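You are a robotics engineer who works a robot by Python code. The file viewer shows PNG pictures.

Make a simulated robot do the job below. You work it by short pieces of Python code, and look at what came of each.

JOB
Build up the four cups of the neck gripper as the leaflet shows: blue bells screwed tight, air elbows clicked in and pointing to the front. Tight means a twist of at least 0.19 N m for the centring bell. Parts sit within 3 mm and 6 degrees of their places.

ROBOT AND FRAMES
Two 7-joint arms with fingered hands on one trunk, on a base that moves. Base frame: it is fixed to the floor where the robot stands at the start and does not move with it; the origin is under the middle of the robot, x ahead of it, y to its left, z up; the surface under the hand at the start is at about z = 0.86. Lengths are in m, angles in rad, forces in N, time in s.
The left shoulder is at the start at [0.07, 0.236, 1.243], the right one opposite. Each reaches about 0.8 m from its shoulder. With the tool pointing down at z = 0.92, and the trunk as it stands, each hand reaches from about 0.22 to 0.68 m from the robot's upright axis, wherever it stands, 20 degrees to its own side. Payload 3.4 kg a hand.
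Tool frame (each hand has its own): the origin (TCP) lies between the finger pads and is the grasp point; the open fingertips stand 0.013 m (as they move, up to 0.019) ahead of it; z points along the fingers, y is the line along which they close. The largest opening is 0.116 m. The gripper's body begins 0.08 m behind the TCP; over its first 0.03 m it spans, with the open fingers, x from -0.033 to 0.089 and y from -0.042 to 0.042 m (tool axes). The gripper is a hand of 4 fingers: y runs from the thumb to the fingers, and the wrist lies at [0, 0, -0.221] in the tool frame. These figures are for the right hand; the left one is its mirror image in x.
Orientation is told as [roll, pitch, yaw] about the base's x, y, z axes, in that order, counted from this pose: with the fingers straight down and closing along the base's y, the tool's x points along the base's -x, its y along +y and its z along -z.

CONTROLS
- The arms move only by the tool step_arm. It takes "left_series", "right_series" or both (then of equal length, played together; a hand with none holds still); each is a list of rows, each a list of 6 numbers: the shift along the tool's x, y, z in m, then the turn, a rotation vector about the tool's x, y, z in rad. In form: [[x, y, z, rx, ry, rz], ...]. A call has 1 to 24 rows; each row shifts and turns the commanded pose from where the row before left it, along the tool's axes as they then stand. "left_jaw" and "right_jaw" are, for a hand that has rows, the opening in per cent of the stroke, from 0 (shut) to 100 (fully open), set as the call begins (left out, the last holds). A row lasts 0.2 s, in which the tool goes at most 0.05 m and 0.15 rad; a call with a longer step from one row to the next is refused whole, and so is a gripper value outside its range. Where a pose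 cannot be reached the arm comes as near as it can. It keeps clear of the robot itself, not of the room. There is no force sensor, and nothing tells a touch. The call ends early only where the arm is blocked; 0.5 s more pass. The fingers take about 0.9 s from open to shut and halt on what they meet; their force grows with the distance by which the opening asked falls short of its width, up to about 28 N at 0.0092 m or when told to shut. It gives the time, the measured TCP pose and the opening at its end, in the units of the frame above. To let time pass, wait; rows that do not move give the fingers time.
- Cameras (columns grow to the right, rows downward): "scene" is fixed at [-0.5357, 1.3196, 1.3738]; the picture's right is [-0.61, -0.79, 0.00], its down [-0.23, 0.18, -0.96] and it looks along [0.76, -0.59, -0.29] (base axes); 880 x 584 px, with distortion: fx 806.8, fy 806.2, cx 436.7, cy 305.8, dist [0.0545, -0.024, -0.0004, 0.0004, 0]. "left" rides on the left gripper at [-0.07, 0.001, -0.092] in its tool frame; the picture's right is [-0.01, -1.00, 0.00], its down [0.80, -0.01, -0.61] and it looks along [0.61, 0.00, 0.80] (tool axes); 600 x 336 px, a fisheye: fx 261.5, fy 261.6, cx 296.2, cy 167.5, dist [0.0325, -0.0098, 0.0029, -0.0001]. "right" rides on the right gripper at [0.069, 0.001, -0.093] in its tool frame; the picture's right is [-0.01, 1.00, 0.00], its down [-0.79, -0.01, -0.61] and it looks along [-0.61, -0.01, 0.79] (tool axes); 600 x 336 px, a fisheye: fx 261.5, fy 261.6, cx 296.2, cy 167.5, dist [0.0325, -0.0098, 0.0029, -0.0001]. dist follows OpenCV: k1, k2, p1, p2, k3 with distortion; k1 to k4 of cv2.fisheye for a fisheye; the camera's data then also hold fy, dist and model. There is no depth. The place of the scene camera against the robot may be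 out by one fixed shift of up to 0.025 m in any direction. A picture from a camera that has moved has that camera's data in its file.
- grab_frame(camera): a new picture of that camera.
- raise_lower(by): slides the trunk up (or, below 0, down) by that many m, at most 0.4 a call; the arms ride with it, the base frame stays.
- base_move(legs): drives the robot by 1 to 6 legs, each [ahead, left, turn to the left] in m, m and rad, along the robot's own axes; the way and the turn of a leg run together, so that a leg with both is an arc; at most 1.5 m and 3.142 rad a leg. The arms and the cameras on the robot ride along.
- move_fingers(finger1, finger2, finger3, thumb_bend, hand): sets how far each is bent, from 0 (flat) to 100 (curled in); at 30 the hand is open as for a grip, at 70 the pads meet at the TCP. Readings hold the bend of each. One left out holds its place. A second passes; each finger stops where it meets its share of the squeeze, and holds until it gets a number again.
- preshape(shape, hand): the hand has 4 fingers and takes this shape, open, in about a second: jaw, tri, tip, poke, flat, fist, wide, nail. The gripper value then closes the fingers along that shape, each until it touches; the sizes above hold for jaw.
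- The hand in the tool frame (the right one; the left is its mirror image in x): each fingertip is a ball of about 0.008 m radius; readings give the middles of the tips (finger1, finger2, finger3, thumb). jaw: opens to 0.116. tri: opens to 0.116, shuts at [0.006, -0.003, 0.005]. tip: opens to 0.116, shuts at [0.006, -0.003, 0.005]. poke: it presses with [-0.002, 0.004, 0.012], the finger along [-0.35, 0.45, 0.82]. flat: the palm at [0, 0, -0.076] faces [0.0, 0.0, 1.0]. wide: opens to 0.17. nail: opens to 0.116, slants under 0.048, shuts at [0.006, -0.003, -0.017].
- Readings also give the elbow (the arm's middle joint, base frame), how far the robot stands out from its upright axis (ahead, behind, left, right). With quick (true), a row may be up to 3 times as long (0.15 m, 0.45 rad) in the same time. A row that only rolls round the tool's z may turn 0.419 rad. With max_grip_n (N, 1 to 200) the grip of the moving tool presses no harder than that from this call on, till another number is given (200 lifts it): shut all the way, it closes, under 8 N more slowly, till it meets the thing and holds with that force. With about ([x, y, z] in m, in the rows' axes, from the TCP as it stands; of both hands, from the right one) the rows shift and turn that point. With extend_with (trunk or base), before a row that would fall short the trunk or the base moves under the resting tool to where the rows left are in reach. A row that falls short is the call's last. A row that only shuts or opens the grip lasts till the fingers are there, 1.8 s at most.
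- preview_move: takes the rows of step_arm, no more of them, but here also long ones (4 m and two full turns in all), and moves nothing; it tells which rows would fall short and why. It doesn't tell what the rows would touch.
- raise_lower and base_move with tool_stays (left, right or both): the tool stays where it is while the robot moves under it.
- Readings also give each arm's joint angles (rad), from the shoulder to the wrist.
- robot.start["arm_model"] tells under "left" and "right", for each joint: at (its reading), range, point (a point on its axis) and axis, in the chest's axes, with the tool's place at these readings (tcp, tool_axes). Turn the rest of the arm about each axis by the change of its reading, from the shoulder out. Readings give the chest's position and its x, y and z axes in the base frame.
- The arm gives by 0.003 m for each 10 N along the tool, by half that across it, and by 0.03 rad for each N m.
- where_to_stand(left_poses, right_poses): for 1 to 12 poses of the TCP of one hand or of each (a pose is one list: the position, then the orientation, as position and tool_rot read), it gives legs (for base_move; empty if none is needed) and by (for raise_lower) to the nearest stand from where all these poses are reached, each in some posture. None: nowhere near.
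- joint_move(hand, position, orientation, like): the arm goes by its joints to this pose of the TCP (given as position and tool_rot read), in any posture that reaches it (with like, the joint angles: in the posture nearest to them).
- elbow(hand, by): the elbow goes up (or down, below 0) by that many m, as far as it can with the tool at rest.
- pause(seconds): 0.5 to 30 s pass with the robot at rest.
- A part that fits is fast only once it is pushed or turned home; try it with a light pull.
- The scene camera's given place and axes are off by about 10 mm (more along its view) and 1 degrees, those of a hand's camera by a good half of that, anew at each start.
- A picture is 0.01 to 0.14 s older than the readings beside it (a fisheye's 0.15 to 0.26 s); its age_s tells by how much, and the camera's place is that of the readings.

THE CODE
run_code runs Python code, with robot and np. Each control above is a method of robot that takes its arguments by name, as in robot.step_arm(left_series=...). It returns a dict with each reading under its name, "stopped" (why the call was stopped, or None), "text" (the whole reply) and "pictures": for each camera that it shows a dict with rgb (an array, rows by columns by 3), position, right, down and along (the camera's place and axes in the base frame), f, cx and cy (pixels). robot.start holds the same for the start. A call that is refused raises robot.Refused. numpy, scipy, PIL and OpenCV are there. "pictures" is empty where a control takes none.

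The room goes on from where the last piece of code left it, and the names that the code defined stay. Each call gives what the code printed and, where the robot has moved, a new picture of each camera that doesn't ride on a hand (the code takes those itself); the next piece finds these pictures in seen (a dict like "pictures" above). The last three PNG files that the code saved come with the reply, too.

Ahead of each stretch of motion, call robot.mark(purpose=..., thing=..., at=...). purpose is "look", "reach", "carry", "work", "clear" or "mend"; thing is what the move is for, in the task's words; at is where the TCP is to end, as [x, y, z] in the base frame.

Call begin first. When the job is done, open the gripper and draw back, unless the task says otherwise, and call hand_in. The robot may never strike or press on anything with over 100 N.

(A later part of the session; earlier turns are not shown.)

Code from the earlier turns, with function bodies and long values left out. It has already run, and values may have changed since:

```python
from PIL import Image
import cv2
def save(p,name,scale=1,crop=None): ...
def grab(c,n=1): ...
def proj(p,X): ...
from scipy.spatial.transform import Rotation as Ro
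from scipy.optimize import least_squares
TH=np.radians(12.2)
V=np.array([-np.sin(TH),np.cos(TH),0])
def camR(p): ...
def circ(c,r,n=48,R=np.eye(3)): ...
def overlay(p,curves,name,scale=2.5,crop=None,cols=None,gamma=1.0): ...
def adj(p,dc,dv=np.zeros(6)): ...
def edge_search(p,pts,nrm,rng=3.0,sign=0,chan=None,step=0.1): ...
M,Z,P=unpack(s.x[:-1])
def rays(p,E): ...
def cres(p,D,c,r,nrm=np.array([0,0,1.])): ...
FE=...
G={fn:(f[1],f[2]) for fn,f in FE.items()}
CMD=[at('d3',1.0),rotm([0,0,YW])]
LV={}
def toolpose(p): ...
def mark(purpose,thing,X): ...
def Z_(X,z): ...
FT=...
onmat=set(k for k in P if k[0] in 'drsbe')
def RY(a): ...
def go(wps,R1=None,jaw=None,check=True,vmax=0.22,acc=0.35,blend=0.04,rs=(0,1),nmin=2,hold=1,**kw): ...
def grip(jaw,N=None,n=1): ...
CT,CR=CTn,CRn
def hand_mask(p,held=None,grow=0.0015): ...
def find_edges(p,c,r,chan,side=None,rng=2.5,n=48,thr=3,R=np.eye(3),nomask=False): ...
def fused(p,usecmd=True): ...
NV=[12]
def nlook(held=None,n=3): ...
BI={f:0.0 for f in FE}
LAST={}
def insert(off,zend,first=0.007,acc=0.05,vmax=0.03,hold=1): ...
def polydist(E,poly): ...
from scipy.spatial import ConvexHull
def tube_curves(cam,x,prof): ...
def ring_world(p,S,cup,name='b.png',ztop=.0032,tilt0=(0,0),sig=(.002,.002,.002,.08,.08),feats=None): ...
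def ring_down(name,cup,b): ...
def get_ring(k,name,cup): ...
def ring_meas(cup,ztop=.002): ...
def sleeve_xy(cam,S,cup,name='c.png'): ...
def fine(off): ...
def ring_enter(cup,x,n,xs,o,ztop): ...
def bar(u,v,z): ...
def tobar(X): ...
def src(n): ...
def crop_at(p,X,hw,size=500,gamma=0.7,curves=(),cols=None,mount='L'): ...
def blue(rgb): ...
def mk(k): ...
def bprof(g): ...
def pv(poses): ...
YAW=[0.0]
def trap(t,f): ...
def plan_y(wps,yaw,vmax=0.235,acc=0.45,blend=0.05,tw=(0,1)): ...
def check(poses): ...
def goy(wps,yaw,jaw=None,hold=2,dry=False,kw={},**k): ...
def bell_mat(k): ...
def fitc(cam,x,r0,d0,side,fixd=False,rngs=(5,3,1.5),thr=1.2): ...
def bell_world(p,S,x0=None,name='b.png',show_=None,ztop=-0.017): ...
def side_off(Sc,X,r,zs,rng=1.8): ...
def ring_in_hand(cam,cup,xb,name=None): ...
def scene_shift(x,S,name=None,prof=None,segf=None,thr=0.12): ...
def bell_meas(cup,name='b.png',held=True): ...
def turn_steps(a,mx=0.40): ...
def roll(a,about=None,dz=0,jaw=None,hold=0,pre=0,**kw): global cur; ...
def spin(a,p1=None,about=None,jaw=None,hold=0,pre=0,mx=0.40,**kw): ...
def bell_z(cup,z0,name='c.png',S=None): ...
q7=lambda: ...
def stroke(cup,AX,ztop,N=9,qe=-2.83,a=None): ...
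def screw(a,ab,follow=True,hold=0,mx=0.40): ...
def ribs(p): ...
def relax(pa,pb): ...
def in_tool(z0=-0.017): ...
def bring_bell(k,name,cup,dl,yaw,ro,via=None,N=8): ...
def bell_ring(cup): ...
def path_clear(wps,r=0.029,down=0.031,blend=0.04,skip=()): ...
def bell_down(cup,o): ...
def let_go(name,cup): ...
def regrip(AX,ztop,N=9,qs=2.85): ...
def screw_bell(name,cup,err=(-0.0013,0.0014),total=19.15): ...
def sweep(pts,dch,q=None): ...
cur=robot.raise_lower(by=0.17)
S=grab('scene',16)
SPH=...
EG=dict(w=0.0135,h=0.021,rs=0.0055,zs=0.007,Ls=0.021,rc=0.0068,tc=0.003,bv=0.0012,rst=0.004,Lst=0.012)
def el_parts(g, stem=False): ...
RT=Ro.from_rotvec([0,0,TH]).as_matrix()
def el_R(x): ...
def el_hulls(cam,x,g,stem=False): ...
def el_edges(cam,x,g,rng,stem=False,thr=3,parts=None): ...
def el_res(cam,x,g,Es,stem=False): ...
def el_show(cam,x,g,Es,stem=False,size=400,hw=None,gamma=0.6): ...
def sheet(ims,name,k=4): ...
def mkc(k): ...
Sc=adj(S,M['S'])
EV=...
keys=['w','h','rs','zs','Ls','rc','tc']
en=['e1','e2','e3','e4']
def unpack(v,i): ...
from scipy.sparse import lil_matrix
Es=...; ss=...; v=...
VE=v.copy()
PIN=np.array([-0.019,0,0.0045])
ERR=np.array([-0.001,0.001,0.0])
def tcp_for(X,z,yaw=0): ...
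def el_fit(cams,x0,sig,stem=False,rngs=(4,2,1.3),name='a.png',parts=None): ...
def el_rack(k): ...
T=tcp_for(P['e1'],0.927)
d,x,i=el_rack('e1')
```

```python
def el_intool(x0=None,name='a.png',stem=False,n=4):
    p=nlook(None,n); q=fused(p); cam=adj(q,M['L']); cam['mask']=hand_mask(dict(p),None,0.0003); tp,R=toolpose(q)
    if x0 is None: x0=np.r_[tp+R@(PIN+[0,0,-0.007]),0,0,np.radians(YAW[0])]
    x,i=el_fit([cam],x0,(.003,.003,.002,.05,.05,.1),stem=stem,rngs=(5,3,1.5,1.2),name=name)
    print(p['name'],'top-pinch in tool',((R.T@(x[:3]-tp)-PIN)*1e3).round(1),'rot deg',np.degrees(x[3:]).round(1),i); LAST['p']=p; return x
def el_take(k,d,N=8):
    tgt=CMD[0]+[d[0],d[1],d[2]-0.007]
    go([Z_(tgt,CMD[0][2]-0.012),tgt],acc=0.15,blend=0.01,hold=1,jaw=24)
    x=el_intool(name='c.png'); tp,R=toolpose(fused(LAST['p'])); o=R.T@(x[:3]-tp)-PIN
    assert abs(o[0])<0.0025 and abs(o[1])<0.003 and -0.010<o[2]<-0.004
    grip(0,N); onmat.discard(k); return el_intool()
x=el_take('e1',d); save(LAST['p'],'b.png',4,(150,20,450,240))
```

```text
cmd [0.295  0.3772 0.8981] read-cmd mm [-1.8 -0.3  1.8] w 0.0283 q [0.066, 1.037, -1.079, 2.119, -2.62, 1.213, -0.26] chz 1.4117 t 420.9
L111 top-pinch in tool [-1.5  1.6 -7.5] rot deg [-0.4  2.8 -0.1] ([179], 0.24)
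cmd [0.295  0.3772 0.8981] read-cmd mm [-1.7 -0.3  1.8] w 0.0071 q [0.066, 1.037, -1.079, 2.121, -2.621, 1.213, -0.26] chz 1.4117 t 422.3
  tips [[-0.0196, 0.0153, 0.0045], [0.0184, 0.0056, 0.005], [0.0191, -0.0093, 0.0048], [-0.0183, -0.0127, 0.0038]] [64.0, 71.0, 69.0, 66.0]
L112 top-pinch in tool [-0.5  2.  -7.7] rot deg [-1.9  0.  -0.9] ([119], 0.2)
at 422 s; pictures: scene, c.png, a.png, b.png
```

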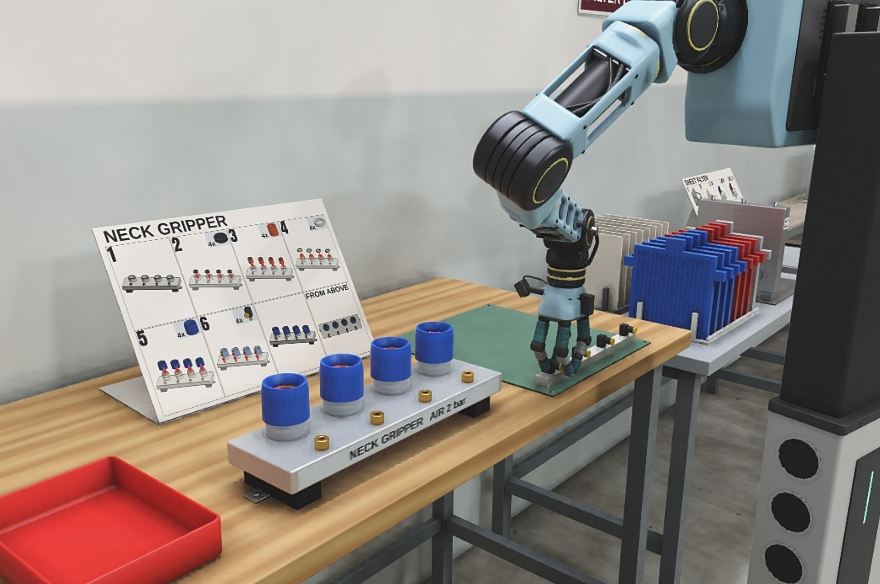

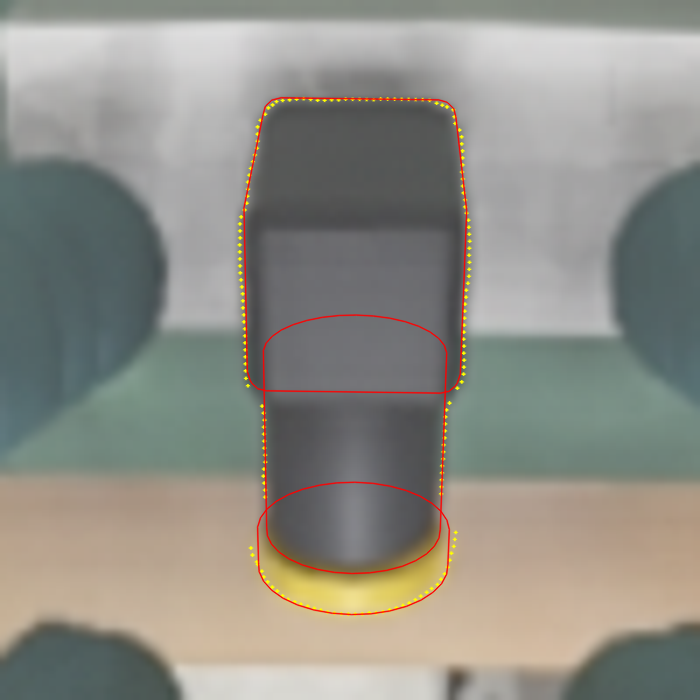

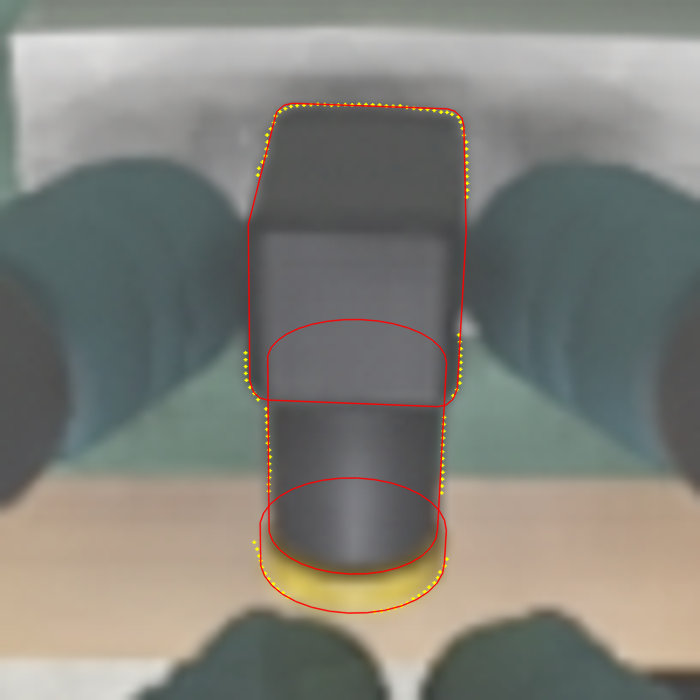

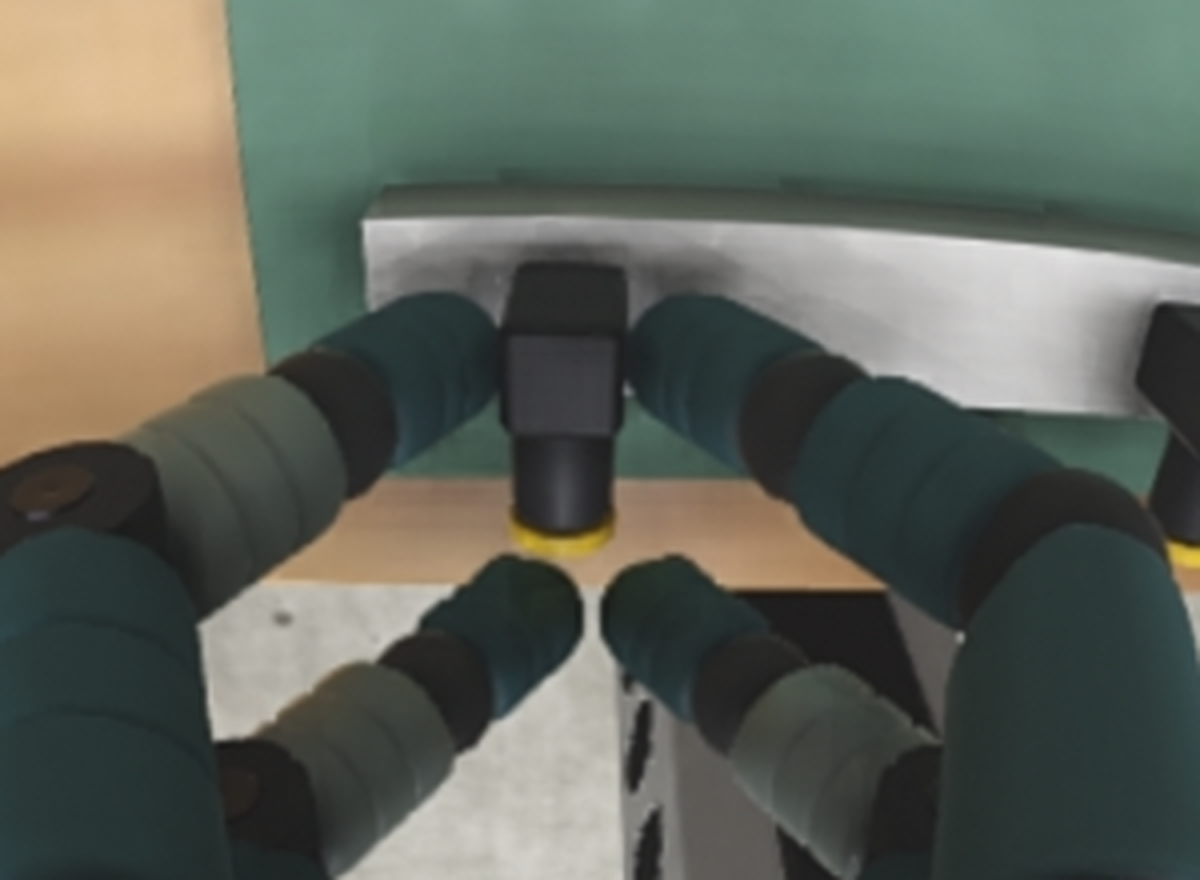

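```python
def el_carry(name,port,x,zh=0.972):
    tp,R=toolpose(fused(LAST['p'])); o=R.T@(x[:3]-tp); T=Z_(P[port]-RY(0)@o-ERR,zh)
    mark('carry',name,Z_(T,0.95))
    goy([Z_(CMD[0],0.975),Z_(T,0.995),T],0,acc=0.25,blend=0.03); print(cur['left_fingertips'])
x[:3]=x[:3]-0.0006*V
el_carry('air elbow 1','p1',x)
p=nlook(None,8); S=grab('scene',8); save(p,'a.png',5,(150,10,450,230)); c=proj(adj(S,M['S']),P['p1'])[0]; save(S,'b.png',12,(int(c[0])-45,int(c[1])-65,int(c[0])+45,int(c[1])+25))
```

```text
rows 19
cmd [0.2088 0.8501 0.972 ] read-cmd mm [-4.6  0.3  0. ] w 0.0065 q [0.394, 1.726, -1.62, 1.178, -0.613, 0.634, -2.417] chz 1.413 t 426.3
[[-0.0191, 0.0144, 0.0046], [0.0187, 0.0039, 0.0041], [0.0194, -0.0067, 0.0039], [-0.0189, -0.0109, 0.0043]]
at 426 s; pictures: scene, a.png, b.png
```

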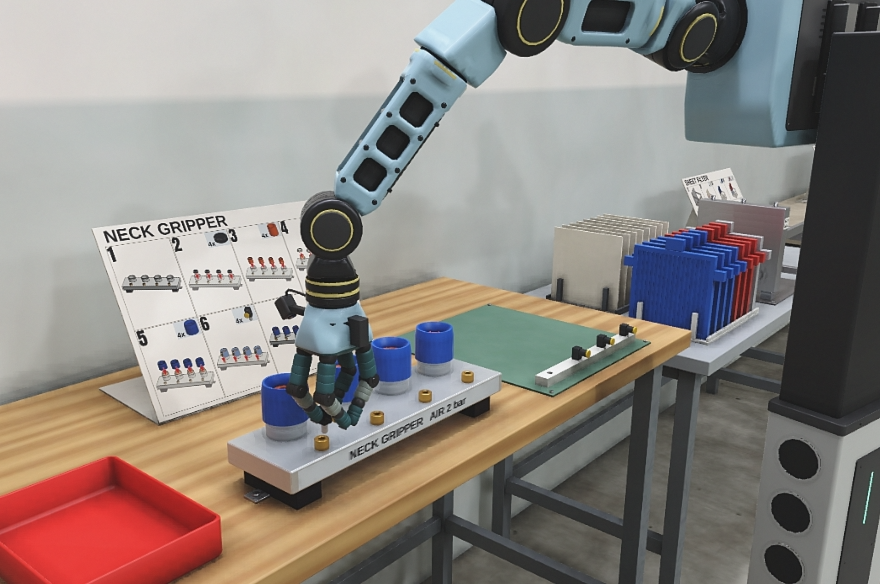

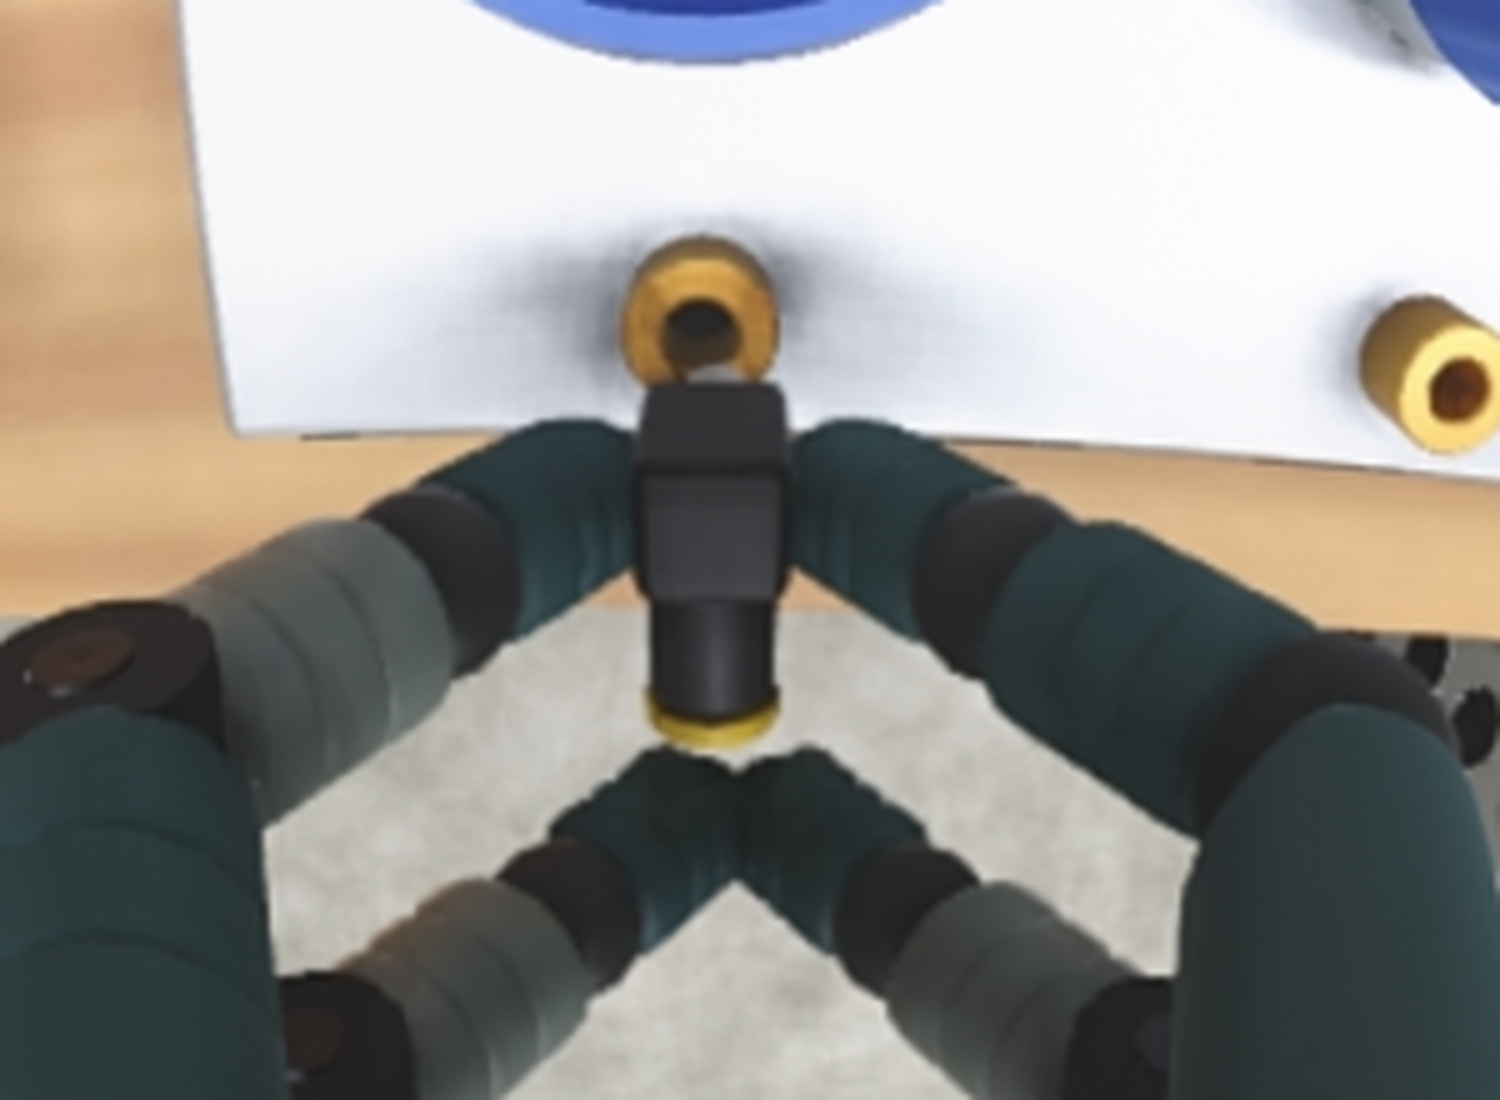

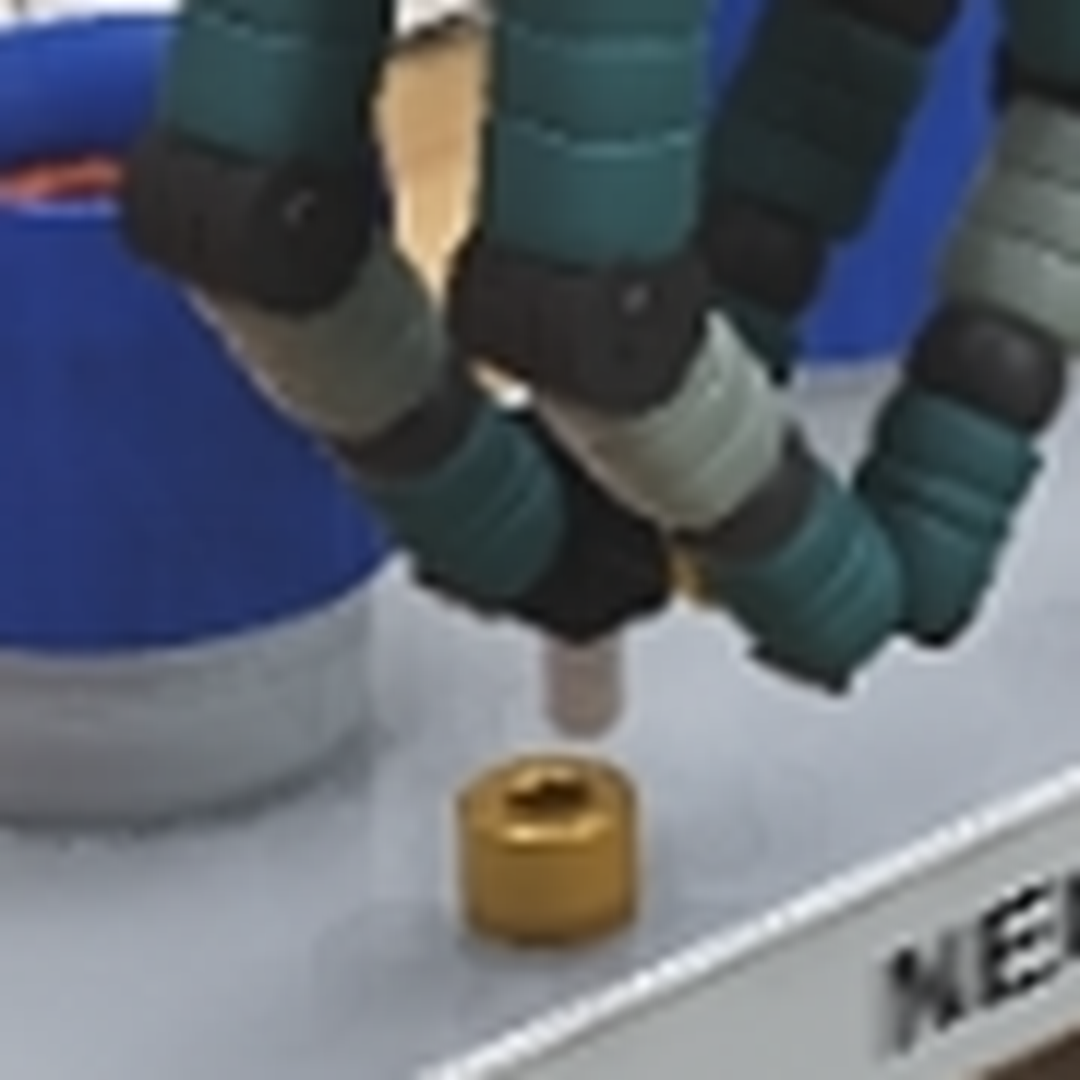

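```python
FE['b_rim']=('b',0.0268,0.9887,np.array([0.5,0.25,-0.5]),None); G['b_rim']=(0.0268,0.9887)
def brass(rgb):
    f=rgb.astype(float)+3; return (f[...,0]-f[...,2])/(f[...,0]+f[...,2])
PP={'out':[(0.0086,0.0134),(0.0086,0.0008),(0.008,0)],'in':[]}
DONE=set()
def el_cams(p,S,port,x0,show_=None):
    q=fused(p); cam0=adj(q,M['L']); m=hand_mask(dict(p),None,0.0003); me=np.zeros_like(m)
    for h in el_hulls(cam0,x0,EG,True): cv2.fillConvexPoly(me,np.round(h).astype(np.int32),1)
    q['mask']=np.maximum(m,cv2.dilate(me,np.ones((7,7),np.uint8)))
    ob=[(P[k],fn,0) for k in ['p1','p2','p3','p4'] if k not in DONE for fn in FT['p']]+[(P[port],'p_ti',0),(P[port],'p_to2',0)]+[(P[c],'b_rim',0) for c in ['c1','c2','c3','c4']]
    # coarse start from the brass blob of this port
    px=proj(cam0,P[port])[0]; tp,R,cam,info=locate2(q,ob,show_)
    cam['mask']=m; return tp,R,cam,info
FE['p_to2']=('p',0.0086,0.933,np.array([-0.4,0,0.7]),'side'); G['p_to2']=G['p_to']
def locate2(q,ob,show_=None,dv0=None):
    dv=np.zeros(6) if dv0 is None else dv0
    for rng in (6,3.5,2,1.3):
        cam=adj(q,M['L'],dv); oo=[]
        for xy,fn,dz in ob:
            cl,_,_,ch,side=FE[fn]; r_,z_=G[fn]; c_=np.r_[xy[:2],z_+dz]; px=proj(cam,c_)[0]
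            if (c_-cam['position'])@cam['along']<0 or np.hypot(px[0]-296,px[1]-167)>300: continue
            E=find_edges(cam,c_,r_,ch,None if side=='side' else side,rng if cl!='p' or fn=='p_to2' else min(rng,3),thr=3,n=144 if cl=='b' else 36)
            if len(E)>2:
                D=rays(cam,E); W=D@camR(cam).T; Q=cam['position']+W*((c_[2]-cam['position'][2])/W[:,2])[:,None]-c_; Q/=np.linalg.norm(Q,axis=1)[:,None]
                d=cam['position']-c_; d[2]=0; ca=Q@d/np.linalg.norm(d); k=np.hypot(E[:,0]-296,E[:,1]-167)<290
                if side=='side': k&=ca<0.25
                if cl=='b': k&=ca<0.0
                if k.sum()>2: oo.append((c_,r_,D[k],E[k],BI.get(fn,0)))
        def f(x):
            cam=adj(q,M['L'],x); return np.r_[np.concatenate([cres(cam,D,c_,r_)-b for c_,r_,D,E,b in oo])/0.6,x[:3]/0.0015,x[3:]/0.003]
        ss=least_squares(f,dv,loss='cauchy' if rng<3 else 'soft_l1',x_scale=1e-3); dv=ss.x
    cam=adj(q,M['L'],dv); R=Ro.from_rotvec(dv[3:]).as_matrix()@camR(q)@CR.T; tp=q['position']+dv[:3]-R@CT
    if show_: overlay(cam,[proj(cam,circ(o[0],o[1])) for o in oo]+[o[3] for o in oo],show_,4,(100,0,500,130),cols=[(255,0,0)]*len(oo)+[(0,255,0)]*len(oo),gamma=1.0)
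    return tp,R,cam,(len(ss.fun)-6,round(float(np.median(np.abs(ss.fun[:-6]))*0.6),2))
TIN=PIN+[-0.0005,0.0017,-0.0077]
def x_from_tool(p):
    tp,R=toolpose(fused(p)); return np.r_[tp+R@TIN,0,0,np.radians(YAW[0])]
EG.update(rst=0.0038,Lst=0.012)
tp,R,cam,info=el_cams(p,S,'p1',x_from_tool(p),'c.png'); print('tool-cmd',((tp-CMD[0])*1e3).round(1),info)
x0=np.r_[tp+R@TIN,0,0,0]
x,i=el_fit([cam],x0,(.003,.003,.002,.05,.05,.1),rngs=(4,2,1.3),name=None,parts=[0,1,2]); print(((x[:3]-P['p1'])*1e3).round(1),np.degrees(x[3:]).round(1),i)
Sc=adj(S,M['S'])
xp,v,ns,im=scene_shift(np.r_[P['p1'],0,0],S,'b.png',PP,brass,0.2); print('port in scene',(v*1e3).round(2),ns)
sheet([el_show(cam,x,EG,el_edges(cam,x,EG,1.3,True),True,700),el_show(Sc,x,EG,[np.zeros((0,2))],True,700,30)],'a.png',2)
```

```text
tool-cmd [-4.  -1.2  0.5] (174, 0.16)
[-3.7 -2.3 41.9] [-0.8 -0.3  0.8] ([107], 0.2)
port in scene [-0.15 -0.01] 39
at 426 s; pictures: c.png, b.png, a.png
```

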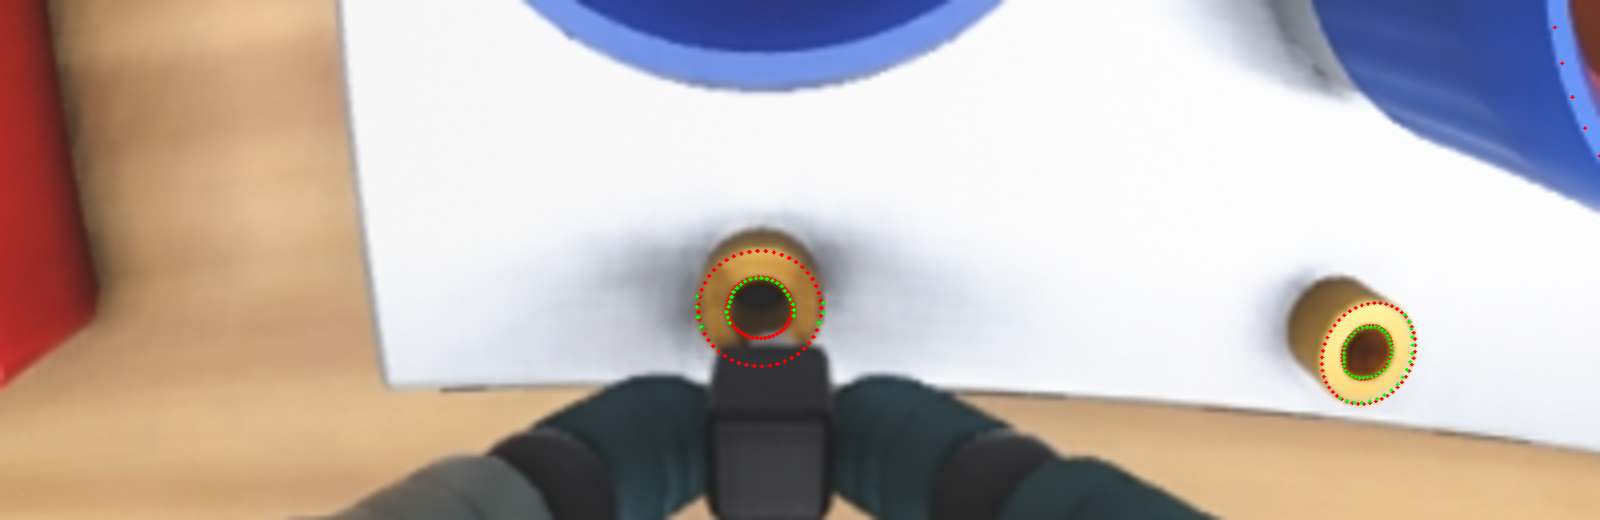

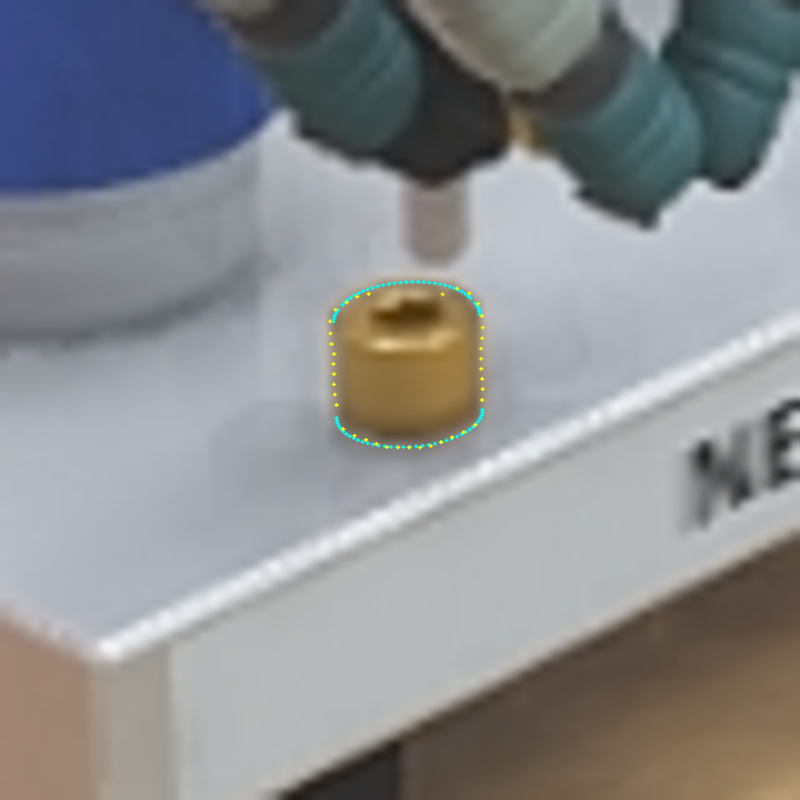

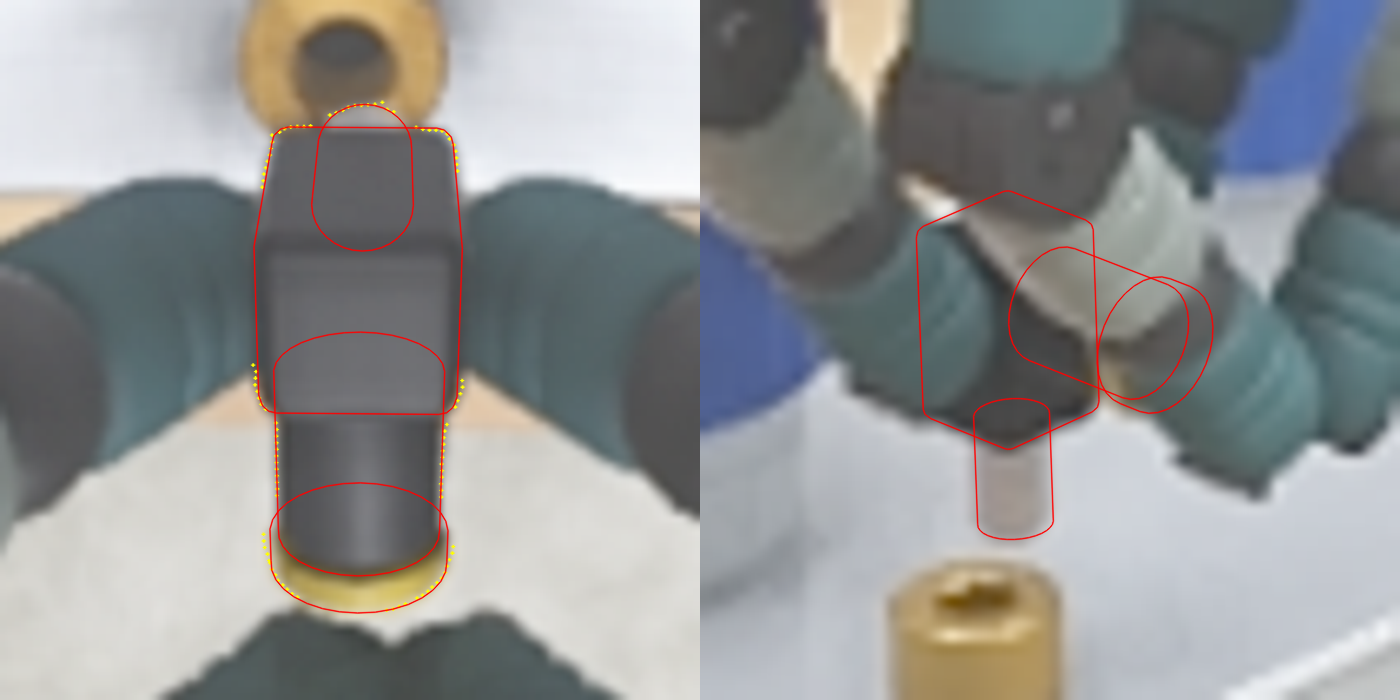

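```python
def el_fit2(cps,x0,sig,rngs=(3.5,2,1.3),name='a.png'):
    x=np.array(x0,float)
    for rng in rngs:
        Es=[el_edges(cam,x,EG,rng*(1 if cam['model']=='fisheye' else 0.6),True,parts=pt) for cam,pt in cps]
        for (cam,pt),E in zip(cps,Es):
            if cam['model']!='fisheye' and 'mask2' in cam and len(E[3]): ij=np.round(E[3]).astype(int); E[3]=E[3][cam['mask2'][ij[:,1],ij[:,0]]==0]
        ss=least_squares(lambda x:np.r_[np.concatenate([el_res(cam,x,EG,E,True)/0.4 for (cam,pt),E in zip(cps,Es)]),(x-x0)/np.array(sig)],x,loss='soft_l1',x_scale=[1e-3]*3+[.03]*3,max_nfev=12); x=ss.x
    if name: sheet([el_show(cam,x,EG,E,True,750,None if cam['model']=='fisheye' else 28) for (cam,pt),E in zip(cps,Es)],name,len(cps))
    return x,([sum(len(a) for a in E) for E in Es],round(float(np.median(np.abs(ss.fun[:-6]))*0.4),2))
def el_meas(port,name='a.png',scene=True):
    global TIN
    p=nlook(None,6); S=grab('scene',6)
    tp,R,cam,info=el_cams(p,S,port,x_from_tool(p),'c.png'); Sc=adj(S,M['S'])
    x0=np.r_[tp+R@TIN,0,0,np.radians(YAW[0])]
    xh,ih=el_fit2([(cam,[0,1,2])],x0,(.002,.002,.002,.03,.03,.1),name=None)
    m=np.zeros(Sc['rgb'].shape[:2],np.uint8); cv2.fillConvexPoly(m,np.round(tube_curves(Sc,np.r_[P[port],0,0],PP)[0]).astype(np.int32),1); Sc['mask2']=cv2.dilate(m,np.ones((3,3),np.uint8))
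    x,i=el_fit2([(cam,[0,1,2])]+([(Sc,[3])] if scene else []),xh,(.002,.002,.002,.03,.03,.1),rngs=(2.5,1.5,1.2),name=name)
    tip=lambda x:x[:3]-el_R(x)[:,2]*(EG['h']+EG['Lst']); TIN=R.T@(x[:3]-tp); LAST.update(p=p,S=S,tp=tp,R=R,cam=cam,x=x,err=tp-CMD[0])
    print(p['name'],'tool-cmd',((tp-CMD[0])*1e3).round(1),info,'top-pinch',((TIN-PIN)*1e3).round(1),'rot',np.degrees(x[3:]).round(1),i)
    print('   tip-port',((tip(x)-P[port])*1e3).round(1),'(hand alone',((tip(xh)-P[port])*1e3).round(1),') top z %.4f'%x[2]); return tip(x)-P[port],x
o,x=el_meas('p1')
d=np.array([-o[0]*0.65,-o[1]*0.65,0.0042-o[2]]); go([CMD[0]+d*[1,1,0.45],CMD[0]+d],acc=0.04,blend=0.002,hold=2,nmin=3)
o,x=el_meas('p1','b.png')
```

```text
L114 tool-cmd [-4.  -1.2  0.5] (174, 0.16) top-pinch [ 0.4  1.3 -7.2] rot [-0.5 -1.1  0.7] ([88, 28], 0.18)
   tip-port [-3.2 -2.5  8.8] (hand alone [-3.3 -2.6  8.9] ) top z 0.9751
cmd [0.2109 0.8517 0.9674] read-cmd mm [-4.1  0.1  0.7] w 0.0065 q [0.394, 1.707, -1.621, 1.155, -0.607, 0.637, -2.421] chz 1.413 t 427.6
L115 tool-cmd [-4.7 -1.   0.5] (157, 0.11) top-pinch [ 0.1  1.3 -7.5] rot [-0.9 -0.9  0.7] ([87, 14], 0.17)
   tip-port [-1.7 -0.8  4.5] (hand alone [-2.  -0.8  4.3] ) top z 0.9708
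at 428 s; pictures: scene, a.png, c.png, b.png
```

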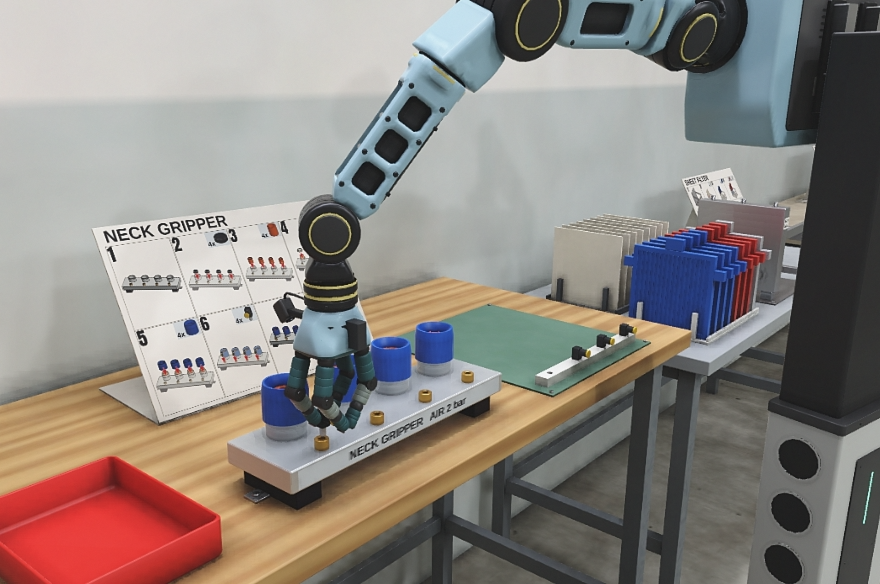

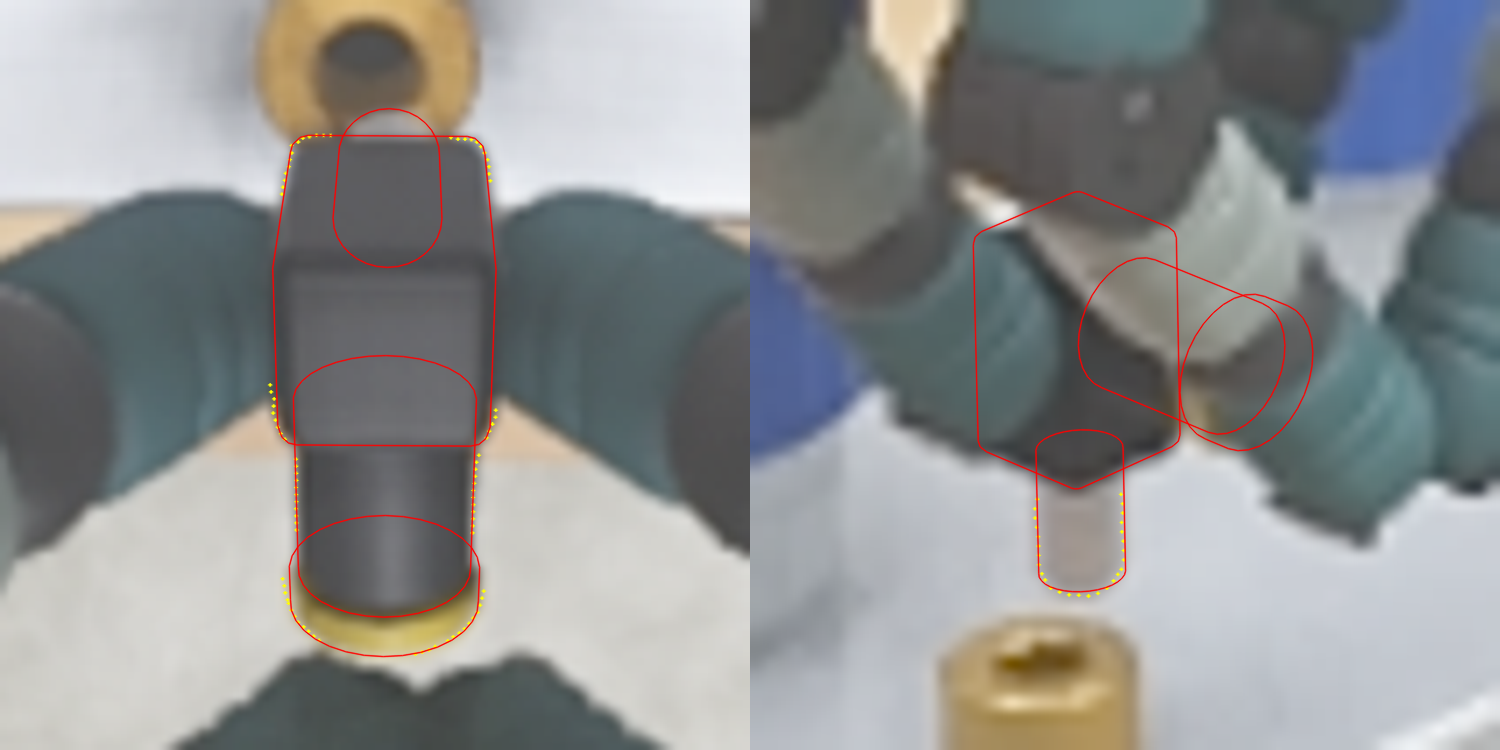

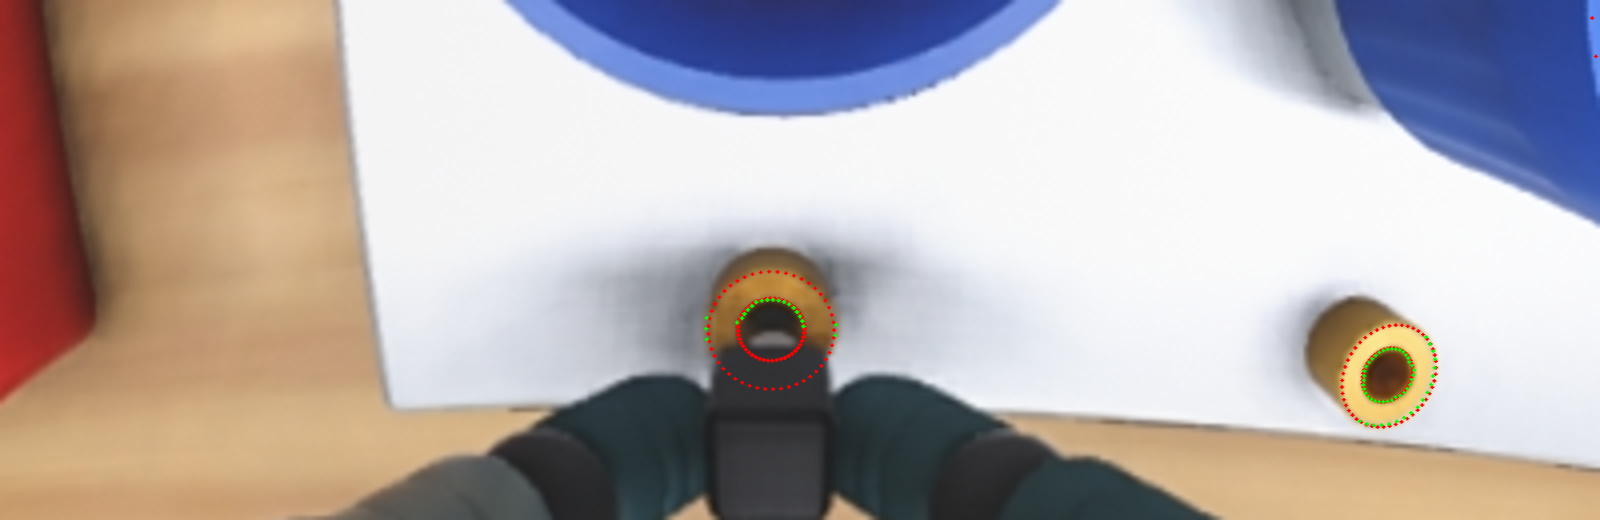

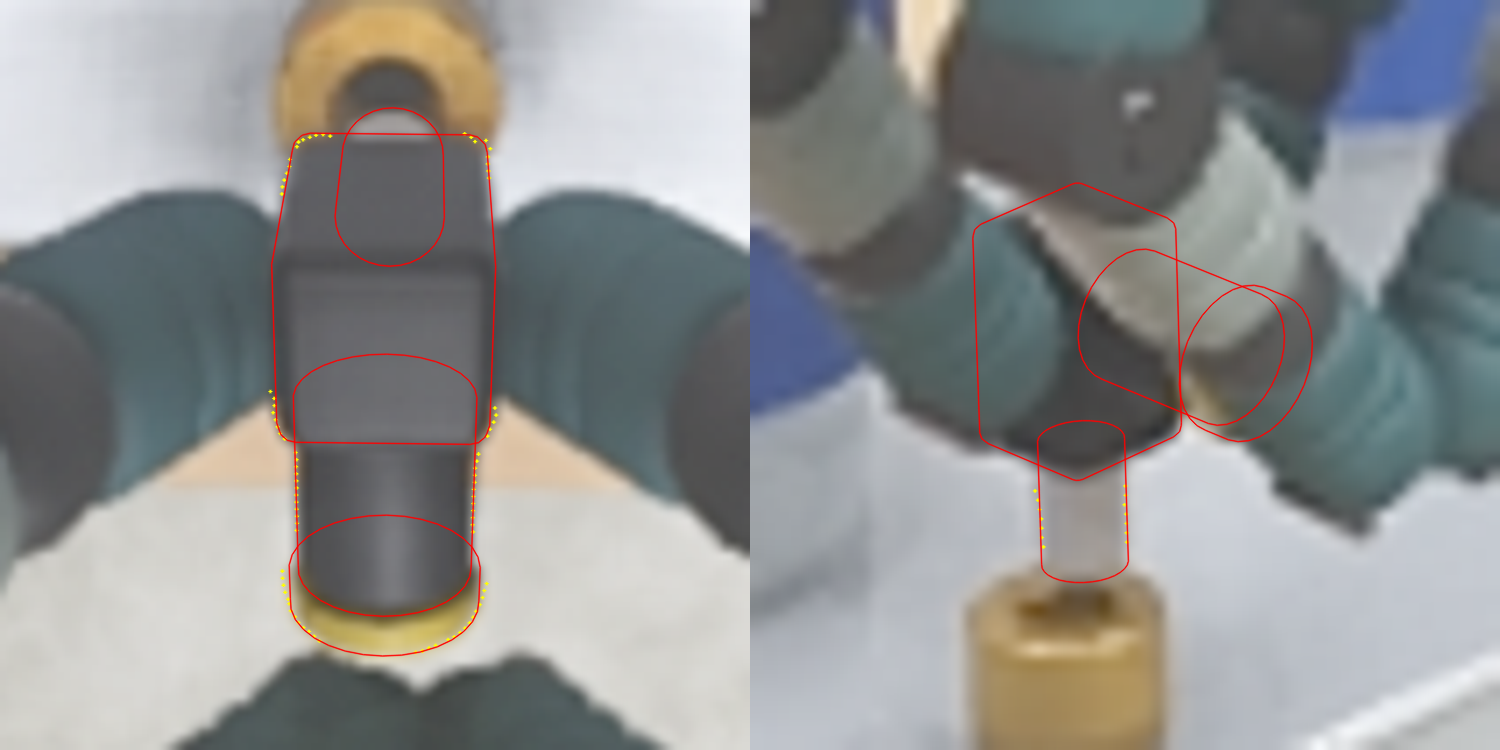

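```python
d=np.array([0.0019,0.0008,0.002-o[2]]); go([CMD[0]+d*[1,1,0.45],CMD[0]+d],acc=0.04,blend=0.002,hold=2,nmin=3)
o,x=el_meas('p1','b.png')
```

```text
cmd [0.2128 0.8525 0.9649] read-cmd mm [-3.4  0.4  0.4] w 0.0065 q [0.394, 1.693, -1.618, 1.138, -0.611, 0.642, -2.419] chz 1.413 t 428.9
L116 tool-cmd [-3.9 -0.8  0.8] (119, 0.18) top-pinch [ 0.1  1.3 -7.2] rot [-0.4 -0.1  0.8] ([85, 11], 0.18)
   tip-port [0.5 0.5 2. ] (hand alone [0.8 0.9 2.3] ) top z 0.9684
at 429 s; pictures: scene, c.png, b.png
```

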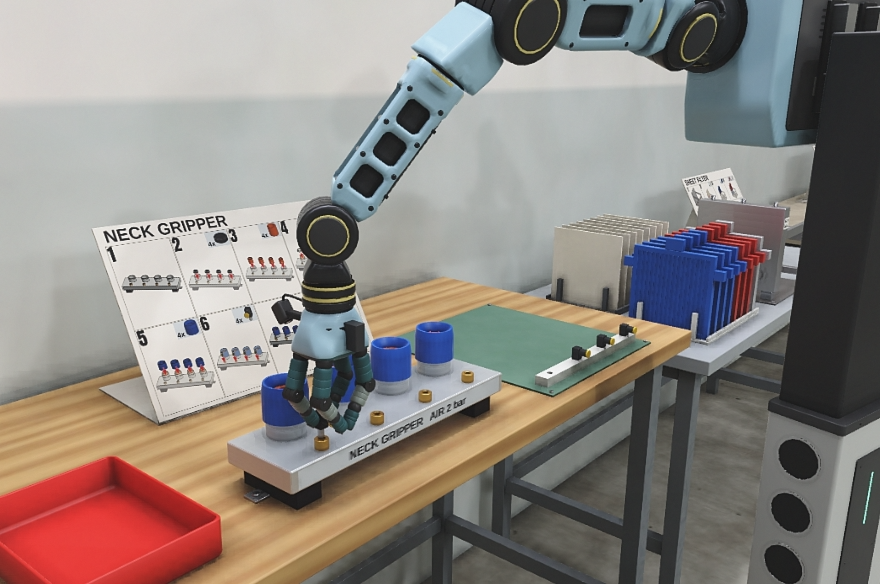

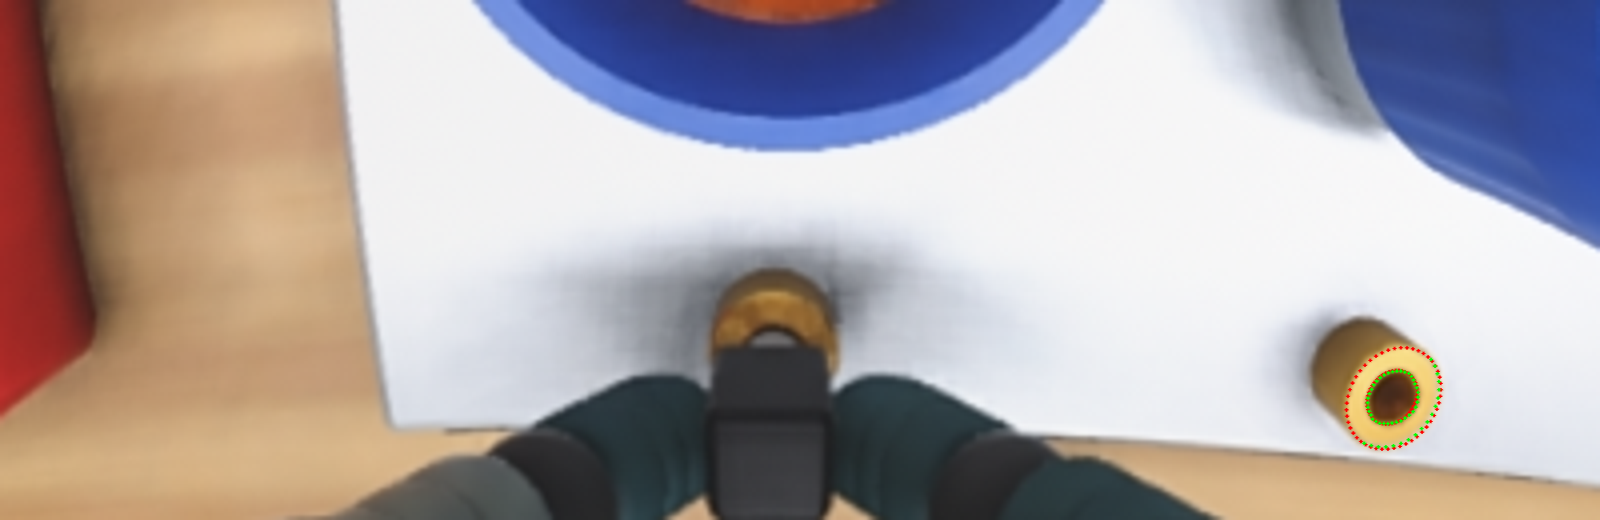

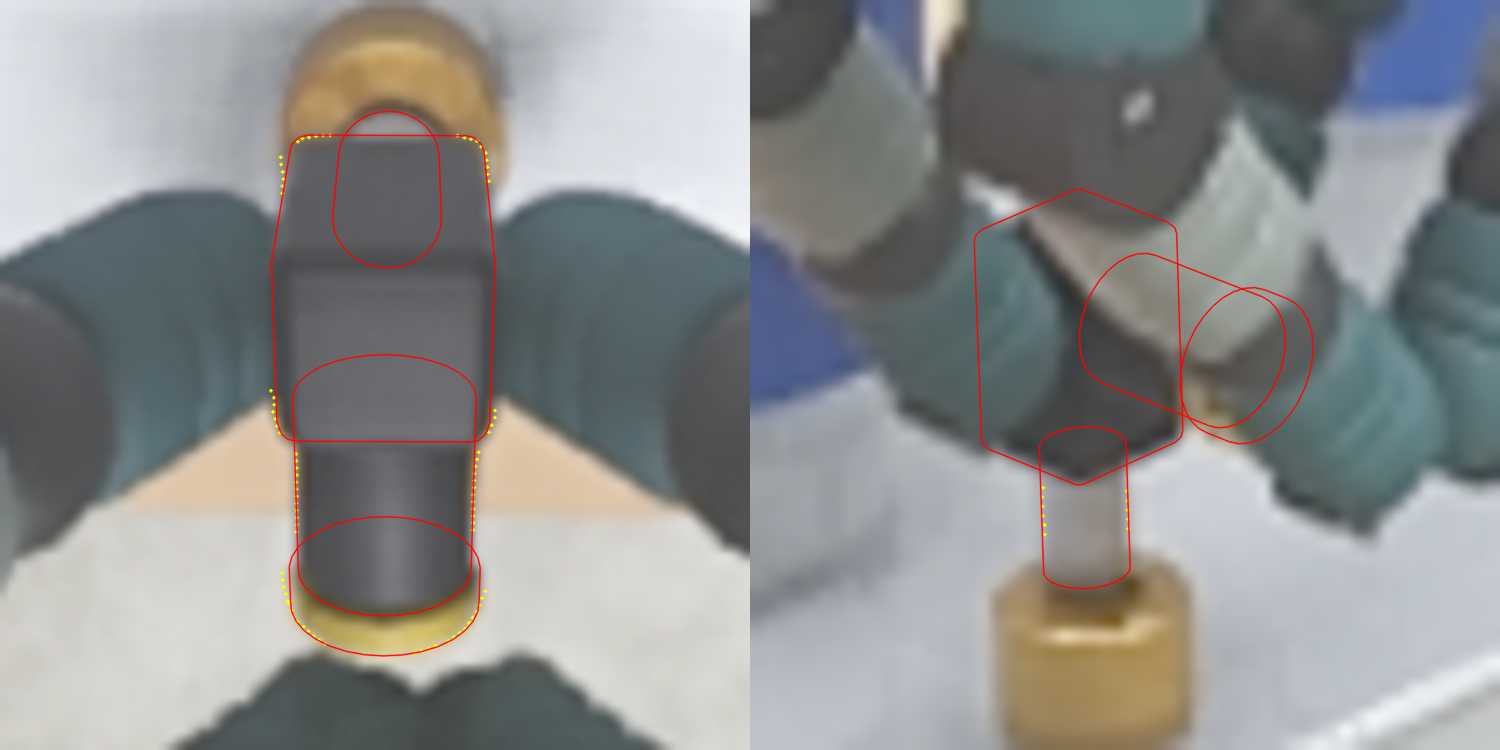

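```python
insert(np.array([0.00035,0.00025]),CMD[0][2]-0.007,first=0.0008,vmax=0.012,hold=1)
o,x=el_meas('p1','b.png')
```

```text
cmd [0.2124 0.8523 0.9579] read-cmd mm [-4.7  0.8  0.8] w 0.0064 q [0.393, 1.67, -1.627, 1.115, -0.595, 0.635, -2.431] chz 1.413 t 430.4
L117 tool-cmd [-4.3 -1.1  1.3] (107, 0.24) top-pinch [ 0.1  1.7 -7. ] rot [-1.3  0.2  0.6] ([87, 0], 0.27)
   tip-port [-0.3 -0.2 -4.6] (hand alone [-0.3 -0.2 -4.6] ) top z 0.9617
at 430 s; pictures: scene, c.png, b.png
```

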